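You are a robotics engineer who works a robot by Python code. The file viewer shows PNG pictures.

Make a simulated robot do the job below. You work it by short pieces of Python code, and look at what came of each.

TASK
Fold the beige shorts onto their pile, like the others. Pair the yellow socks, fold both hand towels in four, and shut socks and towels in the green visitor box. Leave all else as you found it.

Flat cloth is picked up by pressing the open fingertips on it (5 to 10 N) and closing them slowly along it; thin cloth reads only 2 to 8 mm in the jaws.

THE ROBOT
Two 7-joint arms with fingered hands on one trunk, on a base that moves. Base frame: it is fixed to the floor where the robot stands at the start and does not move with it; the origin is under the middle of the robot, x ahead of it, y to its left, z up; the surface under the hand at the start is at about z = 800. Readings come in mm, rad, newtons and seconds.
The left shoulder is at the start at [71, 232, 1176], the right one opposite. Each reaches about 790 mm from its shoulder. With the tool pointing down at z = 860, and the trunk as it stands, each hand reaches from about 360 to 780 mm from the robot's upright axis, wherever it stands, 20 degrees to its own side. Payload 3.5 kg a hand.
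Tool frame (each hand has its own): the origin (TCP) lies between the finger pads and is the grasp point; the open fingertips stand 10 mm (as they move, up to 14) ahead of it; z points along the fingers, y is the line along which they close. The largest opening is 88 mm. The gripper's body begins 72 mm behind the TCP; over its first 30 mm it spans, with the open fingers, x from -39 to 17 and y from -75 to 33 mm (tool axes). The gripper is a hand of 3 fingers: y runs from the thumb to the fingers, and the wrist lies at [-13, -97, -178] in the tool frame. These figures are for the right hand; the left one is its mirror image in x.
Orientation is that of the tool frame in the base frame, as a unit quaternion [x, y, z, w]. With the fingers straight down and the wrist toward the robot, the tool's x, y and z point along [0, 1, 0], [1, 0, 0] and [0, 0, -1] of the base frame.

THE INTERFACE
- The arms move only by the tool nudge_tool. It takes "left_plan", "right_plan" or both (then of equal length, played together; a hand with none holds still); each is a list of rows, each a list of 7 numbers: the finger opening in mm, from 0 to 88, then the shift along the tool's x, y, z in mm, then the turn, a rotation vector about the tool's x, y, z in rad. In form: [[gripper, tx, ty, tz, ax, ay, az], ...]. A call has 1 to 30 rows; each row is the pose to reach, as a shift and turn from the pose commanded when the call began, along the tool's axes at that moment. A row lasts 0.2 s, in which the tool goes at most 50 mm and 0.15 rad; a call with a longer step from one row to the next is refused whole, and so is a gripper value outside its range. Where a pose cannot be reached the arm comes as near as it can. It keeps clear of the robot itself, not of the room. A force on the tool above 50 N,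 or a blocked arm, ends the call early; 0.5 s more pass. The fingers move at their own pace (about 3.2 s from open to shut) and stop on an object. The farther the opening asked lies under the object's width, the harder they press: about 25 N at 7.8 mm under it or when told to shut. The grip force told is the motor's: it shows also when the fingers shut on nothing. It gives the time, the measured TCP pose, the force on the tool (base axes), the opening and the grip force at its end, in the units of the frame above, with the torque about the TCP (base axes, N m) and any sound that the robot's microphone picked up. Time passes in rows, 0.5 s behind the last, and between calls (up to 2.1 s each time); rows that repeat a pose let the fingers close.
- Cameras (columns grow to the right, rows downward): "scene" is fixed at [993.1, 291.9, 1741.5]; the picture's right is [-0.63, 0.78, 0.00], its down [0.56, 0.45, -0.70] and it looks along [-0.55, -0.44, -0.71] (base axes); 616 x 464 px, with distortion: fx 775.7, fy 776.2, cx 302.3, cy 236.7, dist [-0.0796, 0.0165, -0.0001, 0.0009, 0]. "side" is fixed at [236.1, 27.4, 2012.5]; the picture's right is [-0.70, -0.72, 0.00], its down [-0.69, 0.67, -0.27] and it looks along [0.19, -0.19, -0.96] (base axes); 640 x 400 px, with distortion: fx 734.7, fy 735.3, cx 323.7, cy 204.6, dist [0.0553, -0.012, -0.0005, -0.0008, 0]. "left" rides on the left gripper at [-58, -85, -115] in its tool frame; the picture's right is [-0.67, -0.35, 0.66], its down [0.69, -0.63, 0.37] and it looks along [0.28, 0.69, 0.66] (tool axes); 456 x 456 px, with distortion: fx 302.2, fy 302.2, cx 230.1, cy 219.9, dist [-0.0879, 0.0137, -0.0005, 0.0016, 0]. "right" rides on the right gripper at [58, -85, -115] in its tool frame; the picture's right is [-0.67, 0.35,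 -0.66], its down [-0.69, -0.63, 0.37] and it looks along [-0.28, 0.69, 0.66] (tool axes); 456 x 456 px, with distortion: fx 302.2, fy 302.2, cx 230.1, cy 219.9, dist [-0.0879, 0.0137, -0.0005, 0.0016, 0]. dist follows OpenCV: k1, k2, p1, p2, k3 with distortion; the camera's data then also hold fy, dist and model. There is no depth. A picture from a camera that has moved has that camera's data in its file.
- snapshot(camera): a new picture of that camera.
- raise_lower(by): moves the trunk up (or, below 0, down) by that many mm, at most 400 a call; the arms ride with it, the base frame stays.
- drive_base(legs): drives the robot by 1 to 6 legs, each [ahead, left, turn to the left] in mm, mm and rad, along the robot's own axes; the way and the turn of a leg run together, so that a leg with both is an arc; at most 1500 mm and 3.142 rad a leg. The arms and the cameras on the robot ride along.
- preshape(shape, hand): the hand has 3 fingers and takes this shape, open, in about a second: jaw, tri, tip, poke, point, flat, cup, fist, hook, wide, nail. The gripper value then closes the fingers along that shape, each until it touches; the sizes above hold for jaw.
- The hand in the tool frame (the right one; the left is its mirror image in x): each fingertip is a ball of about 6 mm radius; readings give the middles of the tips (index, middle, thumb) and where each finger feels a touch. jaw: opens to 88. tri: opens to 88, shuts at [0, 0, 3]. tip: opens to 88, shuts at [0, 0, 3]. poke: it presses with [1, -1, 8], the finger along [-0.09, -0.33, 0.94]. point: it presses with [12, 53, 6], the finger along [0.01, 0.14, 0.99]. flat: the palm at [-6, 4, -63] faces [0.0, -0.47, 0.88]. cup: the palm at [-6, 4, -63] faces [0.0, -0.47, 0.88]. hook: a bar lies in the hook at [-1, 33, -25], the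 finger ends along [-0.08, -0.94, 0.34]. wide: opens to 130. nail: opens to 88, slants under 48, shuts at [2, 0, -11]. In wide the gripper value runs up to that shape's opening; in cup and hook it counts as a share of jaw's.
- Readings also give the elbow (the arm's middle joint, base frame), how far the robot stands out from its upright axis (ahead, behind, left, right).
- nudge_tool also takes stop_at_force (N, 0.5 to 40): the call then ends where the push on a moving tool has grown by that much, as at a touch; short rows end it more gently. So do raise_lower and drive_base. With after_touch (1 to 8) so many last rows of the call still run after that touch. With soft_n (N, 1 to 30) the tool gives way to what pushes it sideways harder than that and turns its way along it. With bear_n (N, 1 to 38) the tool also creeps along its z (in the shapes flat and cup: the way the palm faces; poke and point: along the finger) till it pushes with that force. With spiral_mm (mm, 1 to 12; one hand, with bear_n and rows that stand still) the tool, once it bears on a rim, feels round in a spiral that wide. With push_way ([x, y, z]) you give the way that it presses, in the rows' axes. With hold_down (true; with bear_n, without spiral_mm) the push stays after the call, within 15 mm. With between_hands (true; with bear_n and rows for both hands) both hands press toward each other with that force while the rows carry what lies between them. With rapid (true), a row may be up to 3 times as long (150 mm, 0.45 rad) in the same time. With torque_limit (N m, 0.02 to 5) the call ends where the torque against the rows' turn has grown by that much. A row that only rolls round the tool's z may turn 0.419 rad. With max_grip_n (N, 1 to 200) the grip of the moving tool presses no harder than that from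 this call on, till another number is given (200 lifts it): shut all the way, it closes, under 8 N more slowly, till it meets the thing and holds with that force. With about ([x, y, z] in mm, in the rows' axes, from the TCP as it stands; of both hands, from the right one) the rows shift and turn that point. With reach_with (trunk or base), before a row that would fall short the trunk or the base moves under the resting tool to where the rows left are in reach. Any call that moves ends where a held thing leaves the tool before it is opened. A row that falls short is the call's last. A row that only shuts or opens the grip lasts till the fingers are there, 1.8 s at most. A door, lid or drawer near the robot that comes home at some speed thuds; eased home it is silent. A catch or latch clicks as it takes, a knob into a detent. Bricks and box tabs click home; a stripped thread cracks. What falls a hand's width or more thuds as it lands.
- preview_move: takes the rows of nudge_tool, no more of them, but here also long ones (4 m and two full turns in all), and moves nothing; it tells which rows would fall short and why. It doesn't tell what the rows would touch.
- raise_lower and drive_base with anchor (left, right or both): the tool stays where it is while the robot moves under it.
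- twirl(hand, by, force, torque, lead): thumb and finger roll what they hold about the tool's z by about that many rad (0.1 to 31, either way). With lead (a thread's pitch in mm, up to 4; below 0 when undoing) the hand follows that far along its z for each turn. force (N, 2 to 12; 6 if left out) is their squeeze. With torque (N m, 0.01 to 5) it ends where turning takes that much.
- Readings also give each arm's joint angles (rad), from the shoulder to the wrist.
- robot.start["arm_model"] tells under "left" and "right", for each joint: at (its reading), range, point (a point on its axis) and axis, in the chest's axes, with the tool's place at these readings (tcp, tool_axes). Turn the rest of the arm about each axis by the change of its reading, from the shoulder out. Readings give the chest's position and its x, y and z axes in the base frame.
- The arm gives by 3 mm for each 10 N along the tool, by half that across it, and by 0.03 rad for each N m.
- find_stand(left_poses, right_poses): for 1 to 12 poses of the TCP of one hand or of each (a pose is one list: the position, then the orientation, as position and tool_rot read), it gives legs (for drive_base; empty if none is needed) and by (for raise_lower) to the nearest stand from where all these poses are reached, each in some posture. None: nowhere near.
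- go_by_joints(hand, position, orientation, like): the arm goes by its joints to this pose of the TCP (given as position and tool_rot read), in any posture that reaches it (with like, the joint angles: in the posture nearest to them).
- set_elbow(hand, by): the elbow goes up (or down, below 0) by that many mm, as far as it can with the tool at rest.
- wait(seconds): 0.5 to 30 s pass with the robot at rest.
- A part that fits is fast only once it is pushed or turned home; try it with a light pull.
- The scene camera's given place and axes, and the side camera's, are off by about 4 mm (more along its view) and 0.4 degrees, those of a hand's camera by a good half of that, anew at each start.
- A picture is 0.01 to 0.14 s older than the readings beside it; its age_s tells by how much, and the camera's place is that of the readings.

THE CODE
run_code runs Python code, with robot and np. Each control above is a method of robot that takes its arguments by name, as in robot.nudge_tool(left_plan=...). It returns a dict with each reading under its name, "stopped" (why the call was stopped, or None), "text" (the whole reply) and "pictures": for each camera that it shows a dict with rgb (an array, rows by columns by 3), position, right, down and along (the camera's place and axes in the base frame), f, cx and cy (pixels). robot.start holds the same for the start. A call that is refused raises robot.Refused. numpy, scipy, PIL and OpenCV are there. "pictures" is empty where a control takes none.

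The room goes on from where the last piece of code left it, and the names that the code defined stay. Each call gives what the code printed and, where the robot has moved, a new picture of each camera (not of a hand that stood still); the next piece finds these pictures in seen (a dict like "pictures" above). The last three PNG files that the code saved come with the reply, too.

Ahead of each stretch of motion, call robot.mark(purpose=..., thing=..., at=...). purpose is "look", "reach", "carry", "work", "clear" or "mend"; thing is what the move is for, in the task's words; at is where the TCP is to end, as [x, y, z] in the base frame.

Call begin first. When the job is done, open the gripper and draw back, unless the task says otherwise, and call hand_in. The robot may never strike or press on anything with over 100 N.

Request:
begin()

```text
The code runs in /workdir/runs/start0.
t: 0.0
left_position: [430.3, 43.7, 1055.7]
left_tool_rot: [0.706, 0.708, 0.0, 0.0]
left_wrist_force: [0.0, 0.0, 0.0]
left_moment: [0.0, 0.0, 0.0]
left_width: 87.6
left_gripper_force: 0.1
left_shape: jaw
left_fingertips: [[-4.9, 48.5, 2.3], [9.5, 49.9, 2.5], [-0.2, -49.9, 0.2]]
left_joint angles: [1.988, 0.901, -1.471, 2.201, 1.777, -1.737, 2.32]
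left_elbow: [329.0, 340.0, 1291.0]
right_position: [461.5, -317.1, 1066.8]
right_tool_rot: [0.706, 0.708, -0.001, 0.001]
right_wrist_force: [0.0, 0.0, 0.0]
right_moment: [0.0, 0.0, 0.0]
right_width: 87.6
right_gripper_force: 0.0
right_shape: jaw
right_fingertips: [[5.6, 48.9, 1.5], [-9.1, 49.9, 3.1], [0.1, -50.7, 1.0]]
right_joint angles: [0.983, 1.662, -0.572, 2.189, -2.232, 1.48, -2.669]
right_elbow: [153.0, -523.0, 1211.0]
trunk travel left (down, up): [-232.0, 222.0]
robot x, y, heading: [-1.8, -3.5, 0.0]
stands out: [530.0, 230.0, 400.0, 590.0]
chest position: [12.8, -1.2, 1155.7]
chest axes: [[0.991, 0.0001, -0.1338], [0.0, 1.0, 0.001], [0.1338, -0.001, 0.991]]
at 0 s; pictures: scene, right, left, side
```

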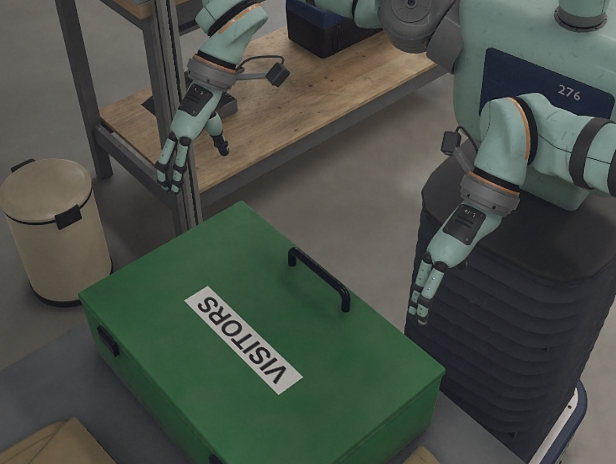

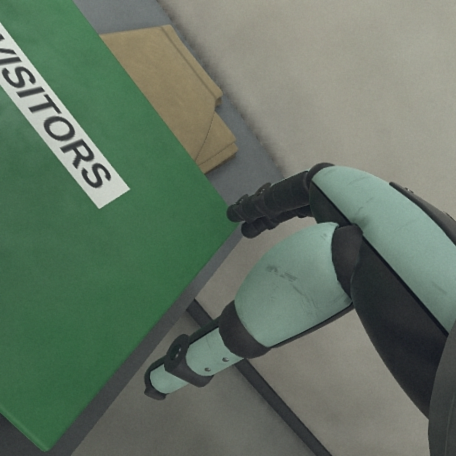

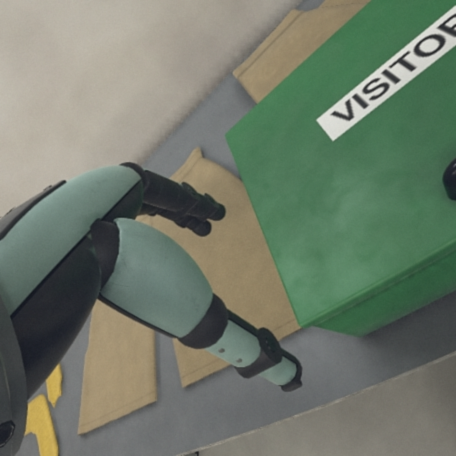

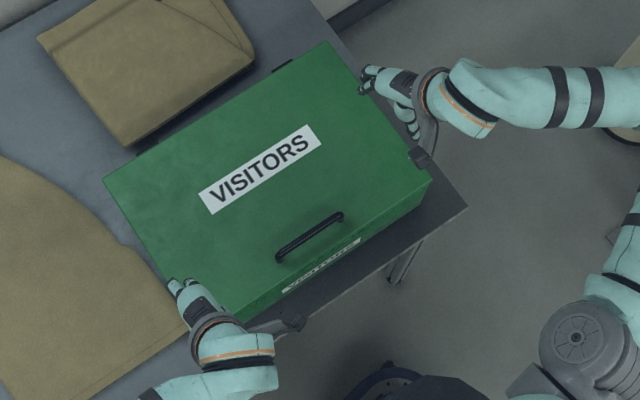

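```python
import numpy as np, cv2, json
from PIL import Image
print(robot.start.keys())
for k,v in robot.start['pictures'].items():
    print(k,{a:(b if a!='rgb' else b.shape) for a,b in v.items()})
print(robot.start['arm_model'])
print(robot.start['text'])
def save(p,name,s=2):
    im=Image.fromarray(np.asarray(p['rgb']).astype(np.uint8))
    im=im.resize((im.width*s,im.height*s),Image.LANCZOS); im.save(name)
for k in ['scene','side','left']:
    save(robot.start['pictures'][k],f's_{k}.png',2)
print([m for m in dir(robot) if not m.startswith('_')])
```

```text
dict_keys(['stopped', 'text', 't', 'left_position', 'left_tool_rot', 'left_wrist_force', 'left_moment', 'left_width', 'left_gripper_force', 'left_shape', 'left_fingertips', 'left_joint angles', 'left_elbow', 'right_position', 'right_tool_rot', 'right_wrist_force', 'right_moment', 'right_width', 'right_gripper_force', 'right_shape', 'right_fingertips', 'right_joint angles', 'right_elbow', 'trunk travel left (down, up)', 'robot x, y, heading', 'stands out', 'chest position', 'chest axes', 'pictures', 'arm_model'])
scene {'position': array([ 993.1,  291.9, 1741.5]), 'right': array([-0.6256,  0.7802,  0.    ]), 'down': array([ 0.5551,  0.4451, -0.7026]), 'along': array([-0.5481, -0.4396, -0.7116]), 'f': 775.7, 'cx': 302.3, 'cy': 236.7, 'fy': 776.2, 'dist': array([-0.0796,  0.0165, -0.0001,  0.0009,  0.    ]), 'model': 'radial', 'age_s': 0.083, 'rgb': (464, 616, 3)}
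right {'position': array([ 376. , -258. , 1183.9]), 'right': array([ 0.3509, -0.6666,  0.6576]), 'down': array([-0.628 , -0.6885, -0.3629]), 'along': array([ 0.6947, -0.2856, -0.6602]), 'f': 302.2, 'cx': 230.1, 'cy': 219.9, 'fy': 302.2, 'dist': array([-0.0879,  0.0137, -0.0005,  0.0016,  0.    ]), 'model': 'radial', 'age_s': 0.077, 'rgb': (456, 456, 3)}
left {'position': array([ 344.9,  -15.2, 1170.5]), 'right': array([-0.3489, -0.6714, -0.6539]), 'down': array([-0.6294,  0.6849, -0.3673]), 'along': array([ 0.6944,  0.2833, -0.6614]), 'f': 302.2, 'cx': 230.1, 'cy': 219.9, 'fy': 302.2, 'dist': array([-0.0879,  0.0137, -0.0005,  0.0016,  0.    ]), 'model': 'radial', 'age_s': 0.067, 'rgb': (456, 456, 3)}
side {'position': array([ 236.1,   27.4, 2012.5]), 'right': array([-0.6955, -0.7186,  0.    ]), 'down': array([-0.6917,  0.6694, -0.2711]), 'along': array([ 0.1948, -0.1885, -0.9626]), 'f': 734.7, 'cx': 323.7, 'cy': 204.6, 'fy': 735.3, 'dist': array([ 0.0553, -0.012 , -0.0005, -0.0008,  0.    ]), 'model': 'radial', 'age_s': 0.101, 'rgb': (400, 640, 3)}
{'left': {'at': [1.98863, 0.90076, -1.47184, 2.20034, 1.77622, -1.73643, 2.31919], 'range': [[-1.15192, 2.96706], [-0.40143, 2.56563], [-2.56563, 2.56563], [0.03491, 2.51327], [-2.86234, 2.86234], [-2.86234, 2.86234], [-3.00197, 3.00197]], 'point': [[36.7, 174.2, 0.7], [54.8, 233.4, 27.4], [122.8, 273.2, 71.6], [295.1, 340.9, 176.4], [315.2, 247.6, 167.3], [303.5, 59.0, 121.4], [342.3, 58.9, 82.5]], 'axis': [[0.0007, -0.9556, -0.2945], [-0.4083, -0.2691, 0.8723], [-0.7526, -0.4415, -0.4885], [0.4573, 0.1833, -0.8702], [0.0602, 0.9699, 0.2359], [-0.8028, 0.5886, -0.095], [-0.7055, 0.0018, 0.7087]], 'slides': [False, False, False, False, False, False, False], 'tcp': [423.9, 45.9, -41.4], 'tool_axes': [[-0.0005, 1.0, -0.0031], [0.9906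, 0.0009, 0.1369], [0.1369, -0.003, -0.9906]]}, 'right': {'at': [0.98245, 1.66173, -0.57212, 2.18882, -2.2321, 1.48004, -2.66843], 'range': [[-1.15192, 2.96706], [-0.40143, 2.56563], [-2.56563, 2.56563], [0.03491, 2.51327], [-2.86234, 2.86234], [-2.86234, 2.86234], [-3.00197, 3.00197]], 'point': [[36.6, -171.8, 1.1], [53.1, -236.6, 9.6], [68.7, -324.1, 25.9], [131.1, -521.6, 74.3], [208.8, -472.3, 101.5], [333.0, -327.2, 137.7], [371.8, -327.3, 98.7]], 'axis': [[-0.001, -0.955, 0.2965], [-0.5528, -0.2466, -0.796], [0.172, -0.9684, 0.1805], [-0.3863, 0.1023, 0.9167], [0.6389, 0.7464, 0.186], [0.0703, 0.7683, -0.6362], [0.7051, -0.0007, -0.7091]], 'slides': [False, False, False, False, False, False, False], 'tcp': [453.2, -314.8, -25.4], 'tool_axes': [[-0.0033, 1.0, -0.0043], [0.9907, 0.0038, 0.1363], [0.1363, -0.0038, -0.9907]]}}
t: 0.0
left_position: [430.3, 43.7, 1055.7]
left_tool_rot: [0.706, 0.708, 0.0, 0.0]
left_wrist_force: [0.0, 0.0, 0.0]
left_moment: [0.0, 0.0, 0.0]
left_width: 87.6
left_gripper_force: 0.1
left_shape: jaw
left_fingertips: [[-4.9, 48.5, 2.3], [9.5, 49.9, 2.5], [-0.2, -49.9, 0.2]]
left_joint angles: [1.988, 0.901, -1.471, 2.201, 1.777, -1.737, 2.32]
left_elbow: [329.0, 340.0, 1291.0]
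right_position: [461.5, -317.1, 1066.8]
right_tool_rot: [0.706, 0.708, -0.001, 0.001]
right_wrist_force: [0.0, 0.0, 0.0]
right_moment: [0.0, 0.0, 0.0]
right_width: 87.6
right_gripper_force: 0.0
right_shape: jaw
right_fingertips: [[5.6, 48.9, 1.5], [-9.1, 49.9, 3.1], [0.1, -50.7, 1.0]]
right_joint angles: [0.983, 1.662, -0.572, 2.189, -2.232, 1.48, -2.669]
right_elbow: [153.0, -523.0, 1211.0]
trunk travel left (down, up): [-232.0, 222.0]
robot x, y, heading: [-1.8, -3.5, 0.0]
stands out: [530.0, 230.0, 400.0, 590.0]
chest position: [12.8, -1.2, 1155.7]
chest axes: [[0.991, 0.0001, -0.1338], [0.0, 1.0, 0.001], [0.1338, -0.001, 0.991]]
['Refused', 'start']
at 0 s; pictures: s_scene.png, s_side.png, s_left.png
```

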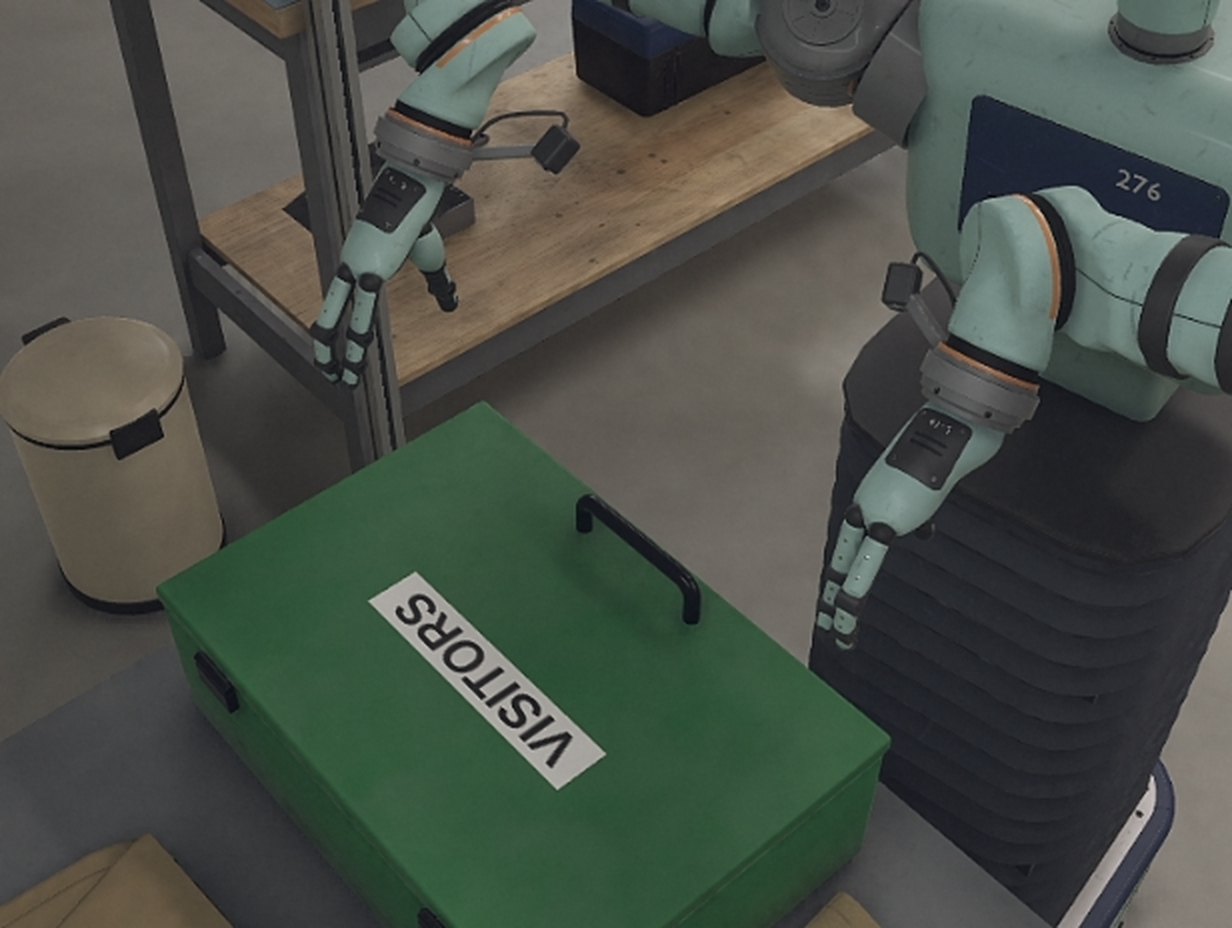

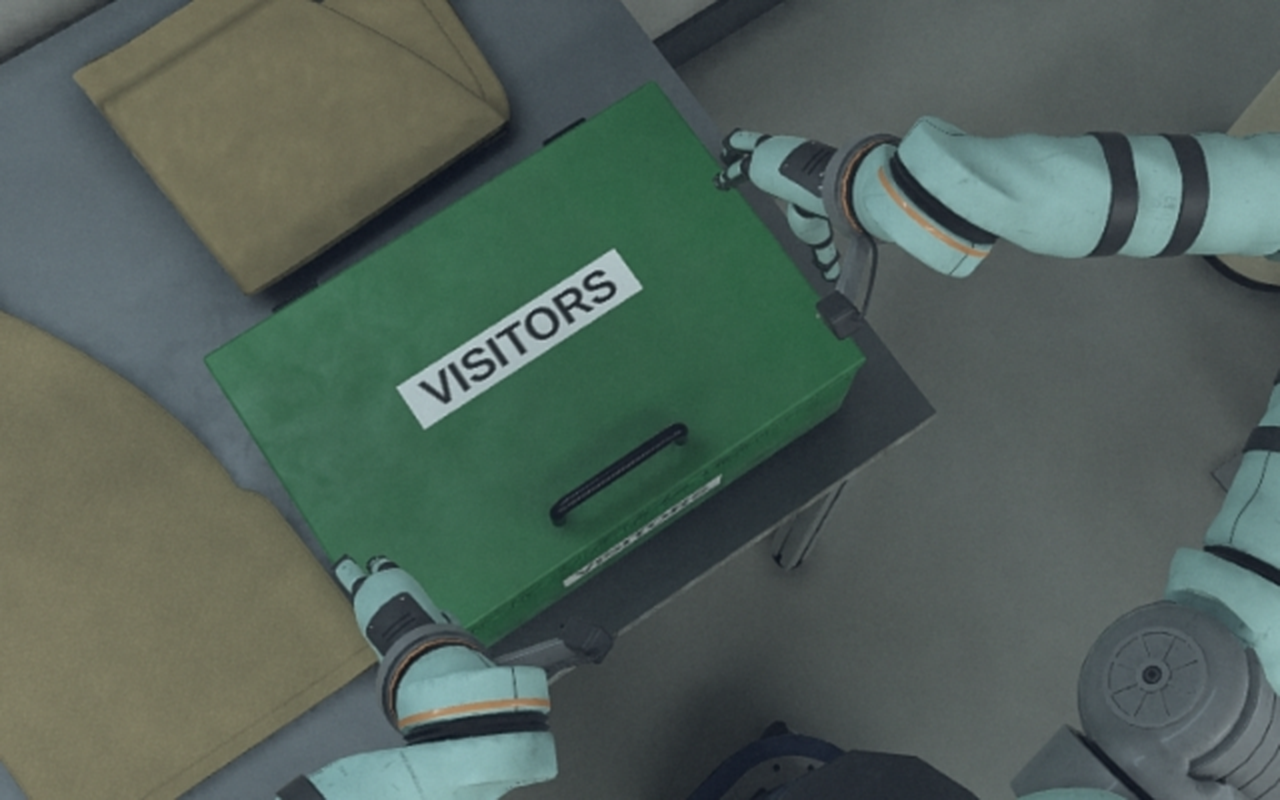

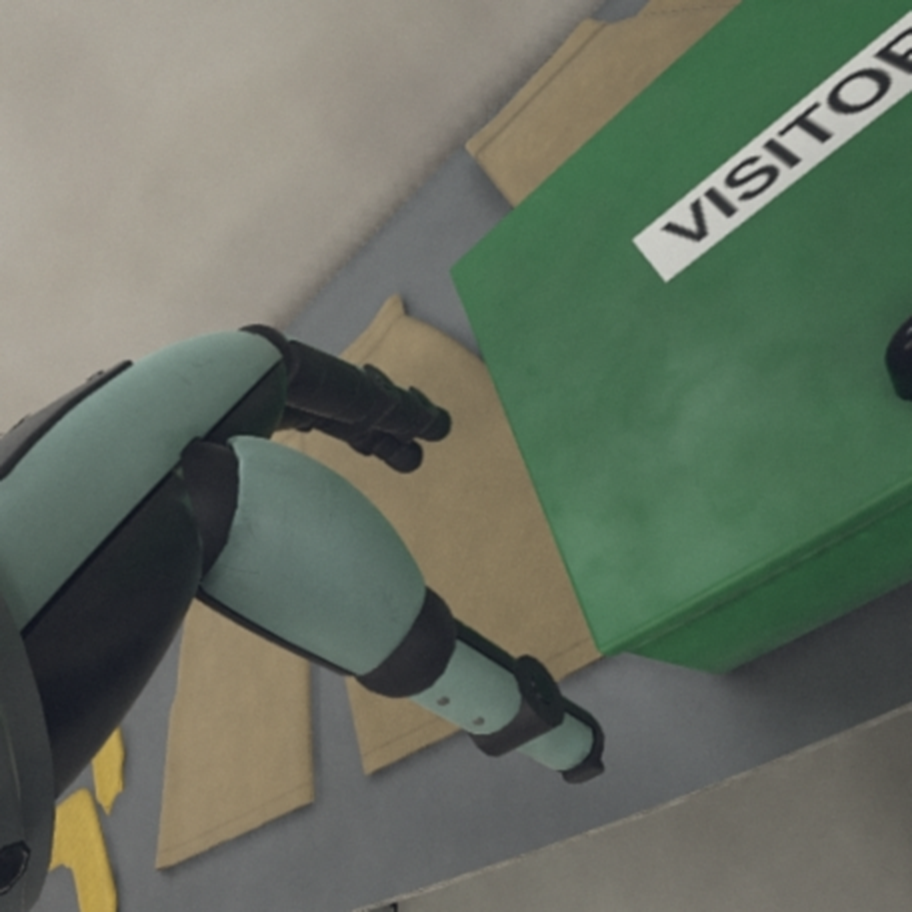

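```python
from scipy.spatial.transform import Rotation as Rot
def K_(p): return np.array([[p['f'],0,p['cx']],[0,p.get('fy',p['f']),p['cy']],[0,0,1.]])
def Rm(p):
    R=np.array([p['right'],p['down'],p['along']],float)
    u,s,vt=np.linalg.svd(R); return u@vt
def ray(p,uv):
    n=cv2.undistortPointsIter(np.array([[uv]],float),K_(p),np.array(p['dist'],float),None,None,(cv2.TERM_CRITERIA_COUNT|cv2.TERM_CRITERIA_EPS,50,1e-9))[0,0]
    d=Rm(p).T@np.array([n[0],n[1],1.]); return d/np.linalg.norm(d)
def unp(p,uv,z=800):
    d=ray(p,uv); o=np.array(p['position'],float); return o+d*(z-o[2])/d[2]
def proj(p,X):
    X=np.asarray(X,float).reshape(-1,3); c=(X-np.array(p['position']))@Rm(p).T
    x=c[:,0]/c[:,2]; y=c[:,1]/c[:,2]; k1,k2,p1,p2,k3=p['dist']; r2=x*x+y*y
    f=1+k1*r2+k2*r2*r2
    xd=x*f+2*p1*x*y+p2*(r2+2*x*x); yd=y*f+p1*(r2+2*y*y)+2*p2*x*y
    uv=np.stack([p['f']*xd+p['cx'],p.get('fy',p['f'])*yd+p['cy']],1)
    uv[(c[:,2]<=0)|(r2>2.5)]=-1000
    return uv
def tri(obs):
    A=np.zeros((3,3));b=np.zeros(3)
    for p,uv in obs:
        d=ray(p,uv);M=np.eye(3)-np.outer(d,d);A+=M;b+=M@np.array(p['position'])
    X=np.linalg.solve(A,b)
    return X,[np.round(np.linalg.norm(np.cross(X-np.array(p['position']),ray(p,uv))),1) for p,uv in obs]
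def top(p,xr=(200,1000),yr=(-450,1200),z=800,s=0.8,grid=100,name=None):
    # picture: up = +x, left = +y
    H=int((xr[1]-xr[0])*s);W=int((yr[1]-yr[0])*s)
    xs=xr[1]-np.arange(H)/s; ys=yr[1]-np.arange(W)/s
    XX,YY=np.meshgrid(xs,ys,indexing='ij')
    uv=proj(p,np.stack([XX,YY,np.full_like(XX,z)],-1)).reshape(H,W,2).astype(np.float32)
    im=cv2.remap(np.asarray(p['rgb']).astype(np.uint8),uv[...,0],uv[...,1],cv2.INTER_CUBIC)
    im=np.ascontiguousarray(im)
    if grid:
        ov=im.copy()
        for x in range(int(np.ceil(xr[0]/grid))*grid,int(xr[1])+1,grid):
            r=int(round((xr[1]-x)*s)); cv2.line(ov,(0,r),(W,r),(255,255,255),1)
        for y in range(int(np.ceil(yr[0]/grid))*grid,int(yr[1])+1,grid):
            c=int(round((yr[1]-y)*s)); cv2.line(ov,(c,0),(c,H),(255,255,255),1)
        im=cv2.addWeighted(im,0.75,ov,0.25,0)
        for x in range(int(np.ceil(xr[0]/grid))*grid,int(xr[1])+1,grid):
            r=int(round((xr[1]-x)*s)); cv2.putText(im,str(x),(2,r-2),0,0.4,(0,255,255),1)
        for y in range(int(np.ceil(yr[0]/grid))*grid,int(yr[1])+1,grid):
            c=int(round((yr[1]-y)*s)); cv2.putText(im,str(y),(c+2,12),0,0.4,(0,255,255),1)
    if name: Image.fromarray(im).save(name)
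    return im
P0=robot.start['pictures']
top(P0['side'],name='t_side.png',xr=(100,1100),yr=(-500,800),s=1)
top(P0['left'],name='t_left.png',xr=(100,1200),yr=(-500,1300),s=0.8)
top(P0['right'],name='t_right.png',xr=(100,1200),yr=(-700,600),s=0.8)
sc,sd,L,Rr=P0['scene'],P0['side'],P0['left'],P0['right']
for n,o in {'lid front right':[(sc,(241.5,201)),(sd,(432,180.5)),(Rr,(46,451))],
 'lid back right':[(sc,(79,294)),(sd,(326.5,41)),(Rr,(240,223))],
 'lid front left':[(sc,(445,370.5)),(L,(302,327))],
 'lid back left':[(sd,(102.5,179)),(L,(225.5,135))],
 'label':[(sc,(184,300)),(sd,(307.5,124.5)),(Rr,(129,189))],
 'label2':[(sc,(279,394.5)),(sd,(198.5,193.5)),(L,(316.5,120))],
 'handle L foot':[(sc,(345,309)),(sd,(279,260))],
 'handle R foot':[(sc,(292,264)),(sd,(340,219))],
 'handle L top':[(sc,(345,291)),(sd,(278,254))],
 'handle R top':[(sc,(293,250)),(sd,(340,214))],
 'pile corner':[(sd,(37,37)),(L,(233,74))],
 'box bottom FL':[(sc,(429,427)),(L,(362,335))],
 }.items(): print(n,*tri(o))
```

```text
lid front right [ 365.40772971 -332.40584126  929.08474954] [np.float64(0.7), np.float64(1.5), np.float64(1.7)]
lid back right [ 648.91232805 -379.3607724   932.94981254] [np.float64(1.2), np.float64(0.6), np.float64(1.4)]
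lid front left [441.21656486  78.55548271 930.37969405] [np.float64(1.0), np.float64(1.0)]
lid back left [717.92750662  29.32758829 937.52487167] [np.float64(2.0), np.float64(2.0)]
label [ 565.68038239 -255.70359441  934.55564541] [np.float64(0.7), np.float64(0.6), np.float64(1.2)]
label2 [600.73063449 -59.07750927 937.18245698] [np.float64(1.0), np.float64(1.8), np.float64(1.8)]
handle L foot [439.81706056 -77.19770861 931.91436776] [np.float64(0.9), np.float64(0.9)]
handle R foot [ 421.08859869 -185.93005619  931.92929845] [np.float64(0.3), np.float64(0.3)]
handle L top [440.3783021  -78.63546421 968.46504514] [np.float64(0.8), np.float64(0.8)]
handle R top [ 421.09054061 -184.66278691  961.87249486] [np.float64(1.1), np.float64(1.1)]
pile corner [1049.08266246  -55.93598929  828.12862653] [np.float64(1.7), np.float64(1.7)]
box bottom FL [443.64767959  73.4907882  792.83851889] [np.float64(2.8), np.float64(2.8)]
at 0 s; pictures: t_side.png, t_left.png, t_right.png
```

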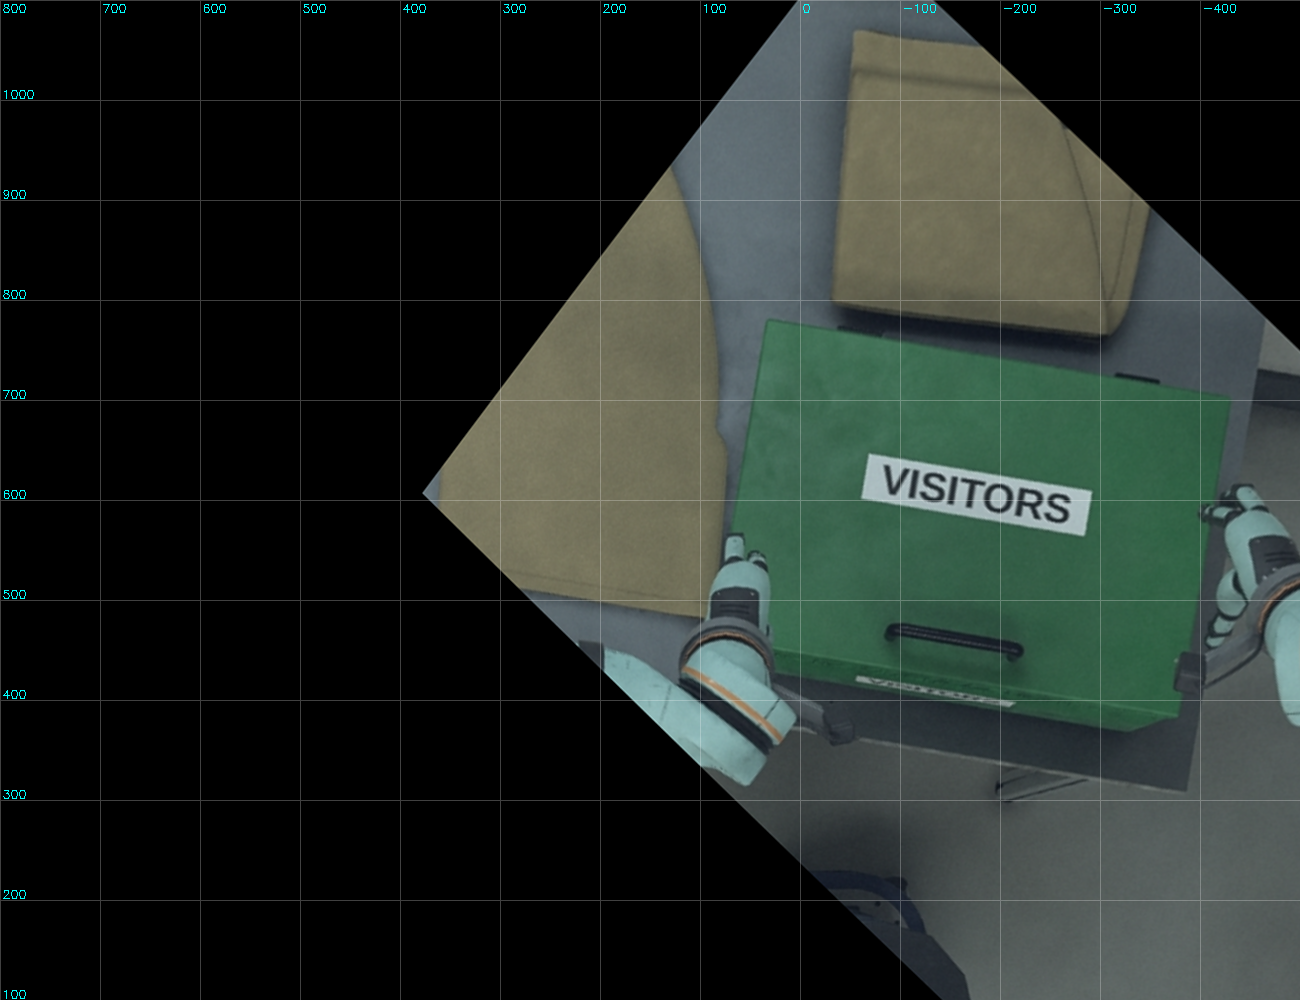

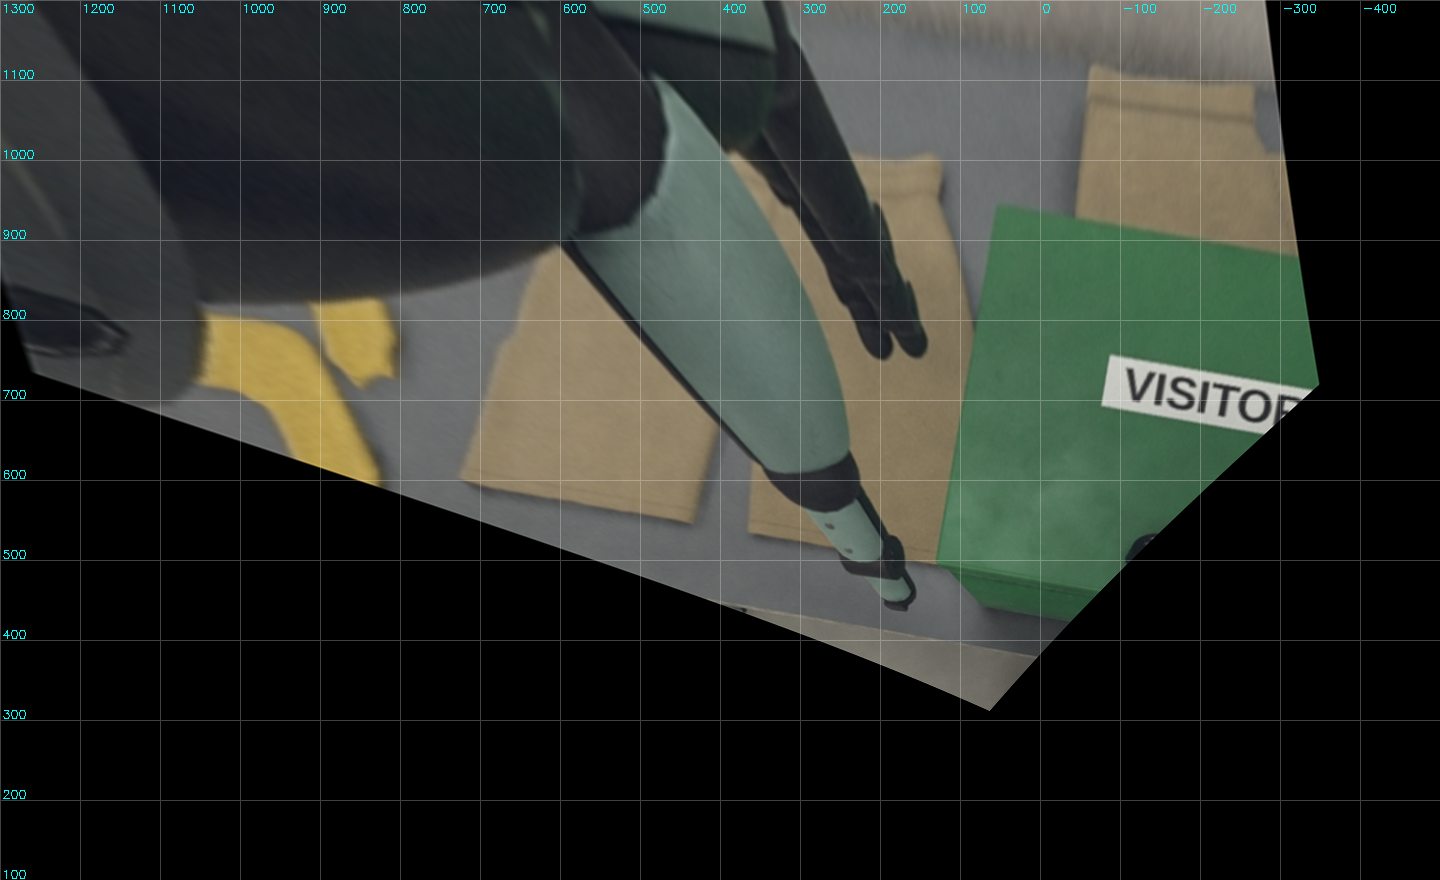

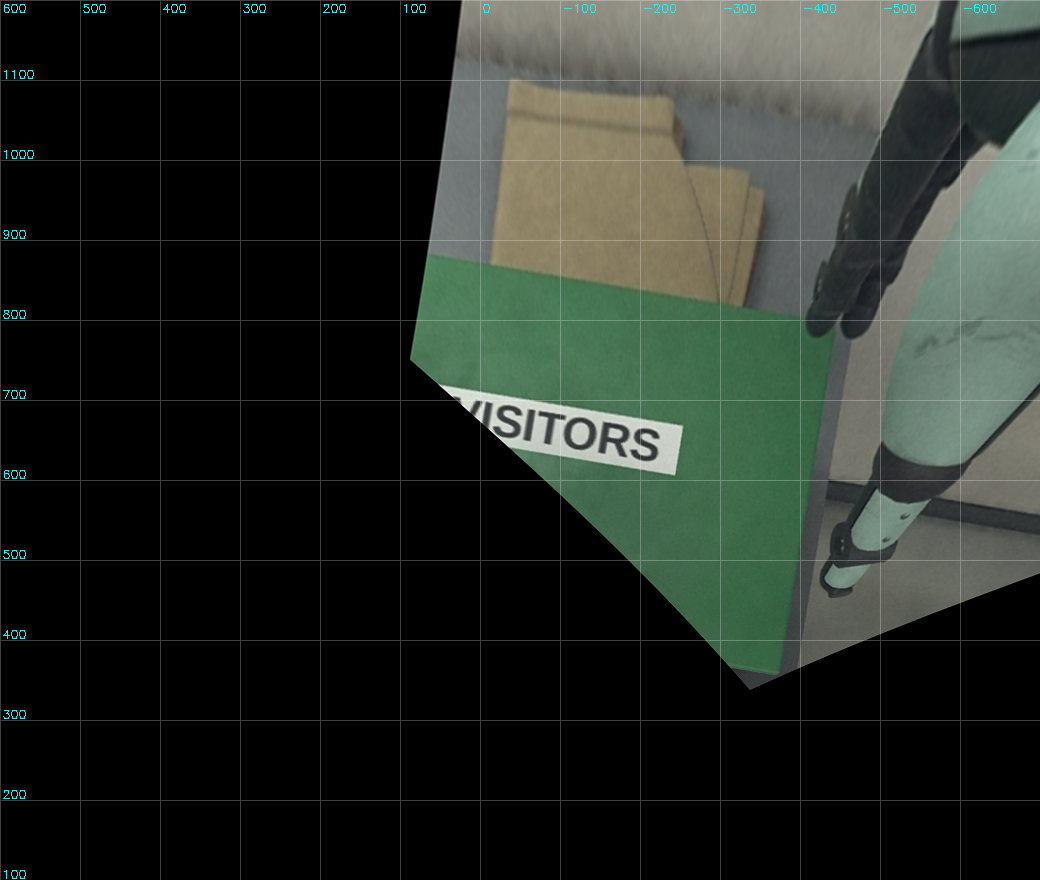

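```python
for z in [100,200,300]: print('base front',z,unp(sd,(390,361),z).round(), unp(sc,(583,385),z).round())
for z in [700,800,900,1000]: print('col',z,unp(sd,(440,376),z).round(),unp(sd,(400,382),z).round(), unp(sc,(421,190),z).round())
print('leg',unp(sd,(394,283),0).round(),unp(sd,(420,240),750).round())
print('table edge',[unp(sd,p,800).round() for p in [(467,205),(310,315),(328,22),(0,33)]], [unp(L,p,800).round() for p in [(455,350),(185,455)]])
q=[0.7071,0.7071,0,0]
for x in [700,780,850,900,950,1000,1050]:
    try: print(x,robot.find_stand(left_poses=[[x,150,810]+q],right_poses=[[x,-150,810]+q]))
    except Exception as e: print(x,e)
```

```text
base front 100 [ 209. -181.  100.] [-304.  161.  100.]
base front 200 [ 210. -170.  200.] [-225.  169.  200.]
base front 300 [ 212. -159.  300.] [-146.  177.  300.]
col 700 [ 139. -160.  700.] [ 180. -103.  700.] [ -61. -248.  700.]
col 800 [ 147. -146.  800.] [185. -93. 800.] [  40. -196.  800.]
col 900 [ 154. -131.  900.] [189. -83. 900.] [ 141. -144.  900.]
col 1000 [ 161. -117. 1000.] [ 193.  -73. 1000.] [ 242.  -92. 1000.]
leg [ 347. -350.    0.] [ 327. -297.  750.]
table edge [array([ 310., -386.,  800.]), array([362., -63., 800.]), array([ 726., -458.,  800.]), array([1120.,  -13.,  800.])] [array([380.,   3., 800.]), array([444., 396., 800.])]
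700 {'stopped': None, 'text': 'legs: []\nby: -200.0', 'legs': [], 'by': -200.0, 'pictures': {}}
780 {'stopped': None, 'text': 'legs: [[75.0, 0.0, 0.0]]\nby: -200.0', 'legs': [[75.0, 0.0, 0.0]], 'by': -200.0, 'pictures': {}}
850 {'stopped': None, 'text': 'legs: [[150.0, 0.0, 0.0]]\nby: -200.0', 'legs': [[150.0, 0.0, 0.0]], 'by': -200.0, 'pictures': {}}
900 {'stopped': None, 'text': 'legs: [[225.0, 0.0, 0.0]]\nby: -100.0', 'legs': [[225.0, 0.0, 0.0]], 'by': -100.0, 'pictures': {}}
950 {'stopped': None, 'text': 'legs: [[300.0, 150.0, 0.0], [0.0, 0.0, -0.262]]\nby: -100.0', 'legs': [[300.0, 150.0, 0.0], [0.0, 0.0, -0.262]], 'by': -100.0, 'pictures': {}}
1000 {'stopped': None, 'text': 'legs: None\nby: None', 'legs': None, 'by': None, 'pictures': {}}
1050 {'stopped': None, 'text': 'legs: None\nby: None', 'legs': None, 'by': None, 'pictures': {}}
at 0 s; pictures: scene, side
```

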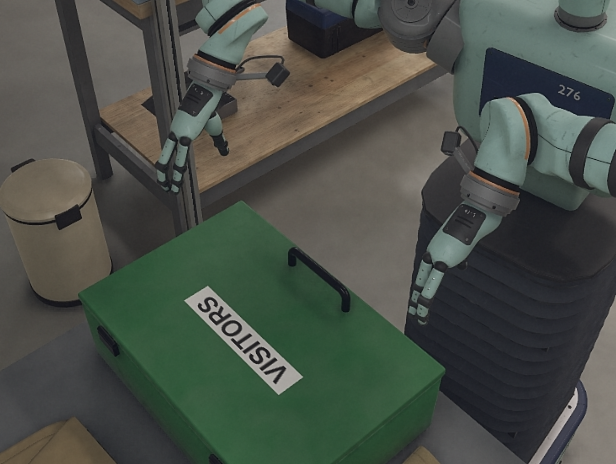

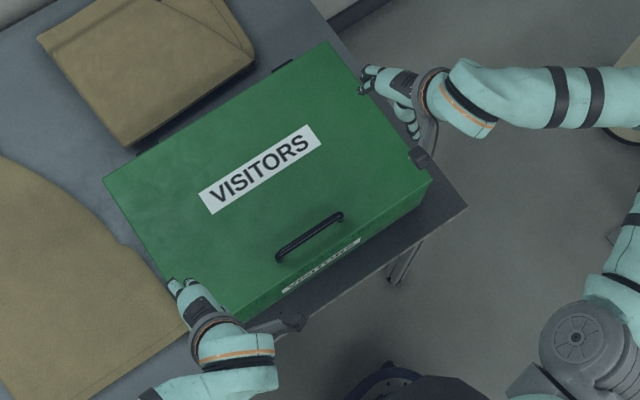

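```python
def crop(p,box,name,s=4,gamma=1.0,grid=20):
    a=np.asarray(p['rgb']).astype(float)[box[1]:box[3],box[0]:box[2]]
    a=(255*(a/255)**gamma).clip(0,255).astype(np.uint8)
    im=cv2.resize(a,None,fx=s,fy=s,interpolation=cv2.INTER_CUBIC)
    if grid:
        for x in range((box[0]//grid+1)*grid,box[2],grid):
            c=int((x-box[0]+0.5)*s); cv2.line(im,(c,0),(c,8),(0,255,255),1); cv2.putText(im,str(x),(c-10,20),0,0.35,(0,255,255),1)
        for y in range((box[1]//grid+1)*grid,box[3],grid):
            r=int((y-box[1]+0.5)*s); cv2.line(im,(0,r),(8,r),(0,255,255),1); cv2.putText(im,str(y),(10,r+4),0,0.35,(0,255,255),1)
    Image.fromarray(im).save(name)
crop(sc,(380,100,616,464),'c1.png',3,0.5)
crop(sd,(300,280,640,400),'c2.png',4,0.5)
crop(Rr,(60,0,300,240),'c3.png',4,1)
```

```text
at 0 s; pictures: c1.png, c2.png, c3.png
```

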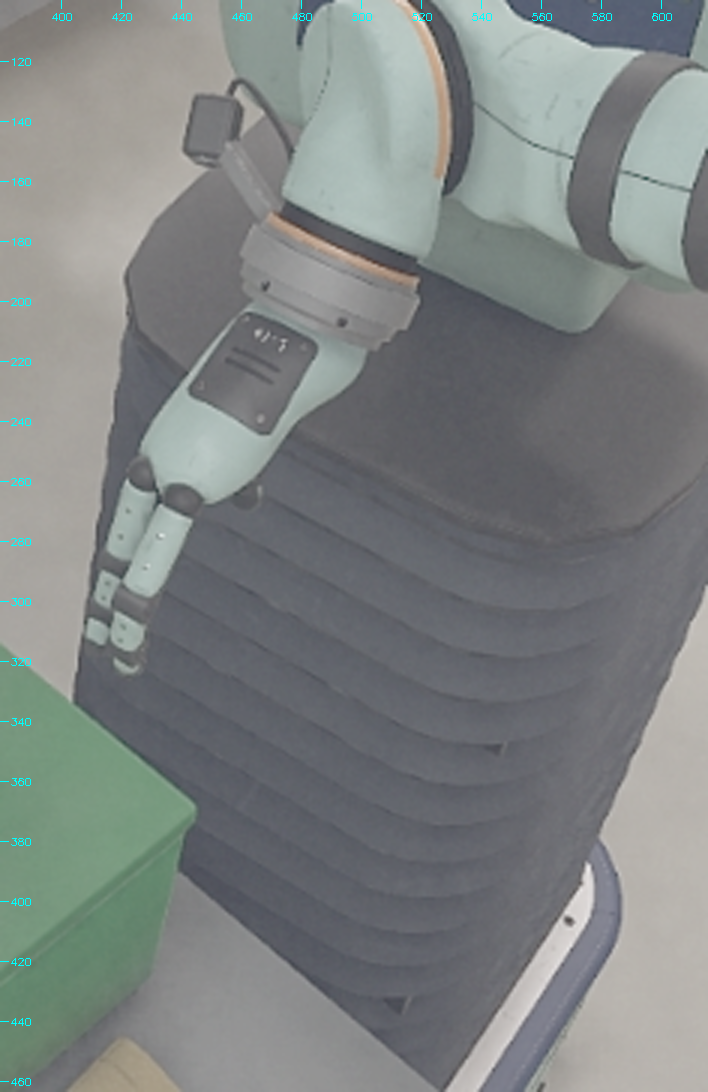

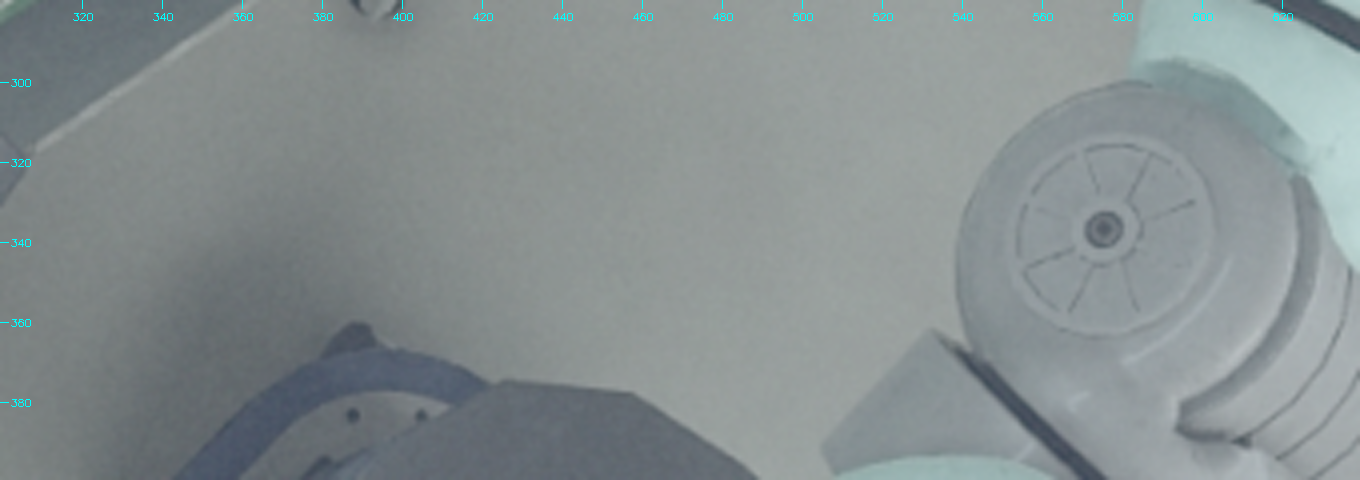

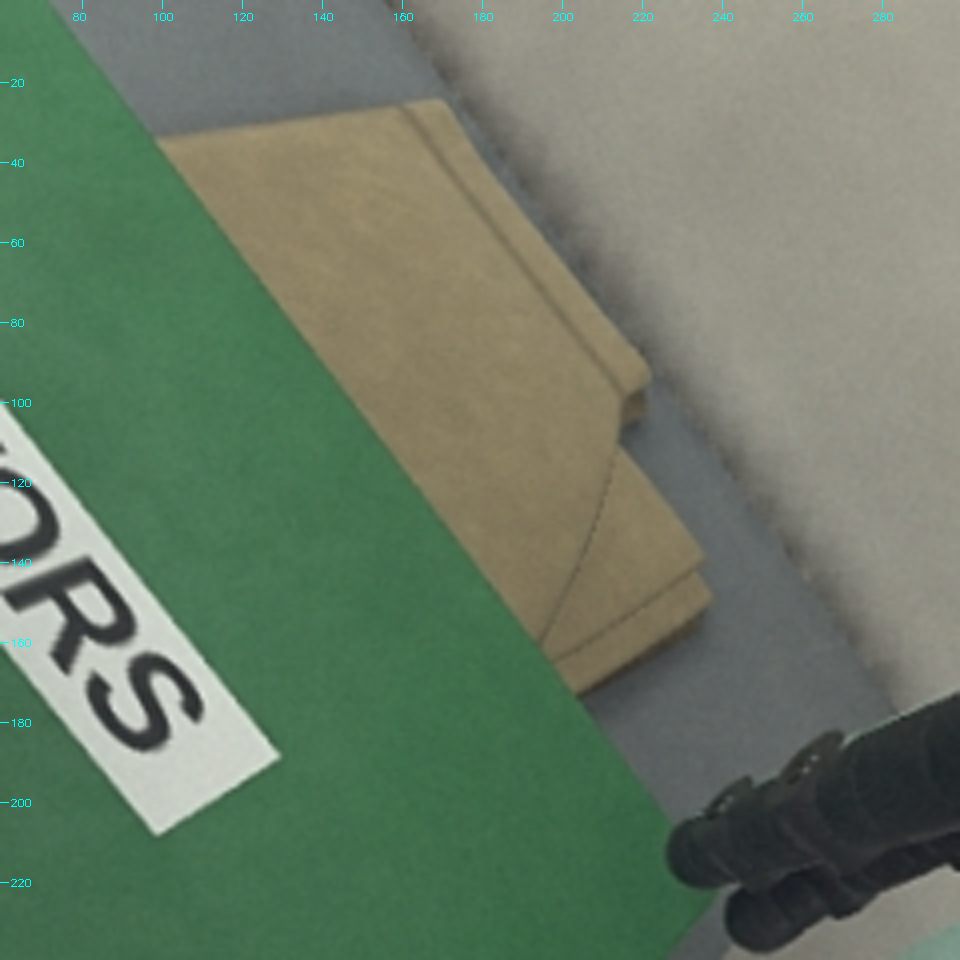

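```python
TH=np.radians(-9.8)
RT=np.array([[np.cos(TH),-np.sin(TH),0],[np.sin(TH),np.cos(TH),0],[0,0,1]])
def T2B(p): return np.asarray(p,float)@RT.T
def B2T(p): return np.asarray(p,float)@RT
S=dict(robot.start)
def upd(r,show=True):
    global S
    for k,v in r.items():
        if k!='pictures': S[k]=v
    if show:
        print('t',r.get('t'),'stopped',r.get('stopped'))
        for h in ['left','right']:
            if h+'_position' in r:
                print(' ',h,'T',B2T(r[h+'_position']).round(1),'F',B2T(r[h+'_wrist_force']).round(1),'w',r[h+'_width'],'g',r[h+'_gripper_force'],'elb',B2T(r[h+'_elbow']).round())
        x,y,a=S['robot x, y, heading']; print('  base T',B2T([x,y,0])[:2].round(1),round(np.degrees(a-TH),1),'trunk',S['trunk travel left (down, up)'],'chest',B2T(S['chest position']).round(),'pitch',S['chest axes'][0][2])
        extra=[l for l in r['text'].split('\n') if not any(l.startswith(k) for k in ['t:','left_position','right_position','left_tool','right_tool','left_wrist','right_wrist','left_moment','right_moment','left_width','right_width','left_gripper','right_gripper','left_shape','right_shape','left_fingertips','right_fingertips','left_joint','right_joint','left_elbow','right_elbow','trunk travel','robot x','stands out','chest '])]
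        if extra: print('  ',extra)
    return r
def leg_to(u,v,deg,frm=None):
    x,y,a=frm if frm is not None else S['robot x, y, heading']
    t=T2B([u,v,0]); da=np.radians(deg)+TH-a
    d=t[:2]-np.array([x,y]); m=a+da/2
    k=1 if abs(da)<1e-6 else (da/2)/np.sin(da/2)
    return [float(k*(np.cos(m)*d[0]+np.sin(m)*d[1])),float(k*(-np.sin(m)*d[0]+np.cos(m)*d[1])),float(da)]
def topT(p,ur=(300,1150),vr=(-350,1300),z=800,s=0.8,grid=100,name=None,gamma=1):
    q=dict(p); 
    for k in ['position','right','down','along']: q[k]=B2T(p[k])
    if gamma!=1: q['rgb']=255*(np.asarray(p['rgb'])/255.)**gamma
    return top(q,ur,vr,z,s,grid,name)
def unT(p,uv,z=800): return B2T(unp(p,uv,z))
def snap(c):
    r=robot.snapshot(camera=c); return r['pictures'][c]
lg=leg_to(60,520,0); print(lg)
robot.mark(purpose='reach',thing='beige shorts',at=T2B([490,565,1056]).round().tolist())
r=upd(robot.drive_base(legs=[lg]))
print(r['pictures'].keys())
P1={c:snap(c) for c in ['left','right']}
topT(P1['left'],name='t_left.png',vr=(0,1800))
topT(P1['right'],name='t_right.png',vr=(-350,1000))
```

```text
[105.82092625617389, 517.2457779965486, -0.1710422666954443]
t 3.5 stopped None
  left T [ 491.8  572.6 1055.5] F [ 0.2  0.3 -0.4] w 87.6 g 0.0 elb [ 390.  867. 1291.]
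  right T [ 523.2  211.6 1067.2] F [-2.1 -0.2  0.8] w 87.7 g 0.2 elb [ 214.    5. 1211.]
  base T [ 60.7 526.8] 0.0 trunk [-232.0, 222.0] chest [  75.  527. 1156.] pitch -0.1341
dict_keys([])
at 4 s; pictures: scene, right, left, side, t_left.png, t_right.png
```

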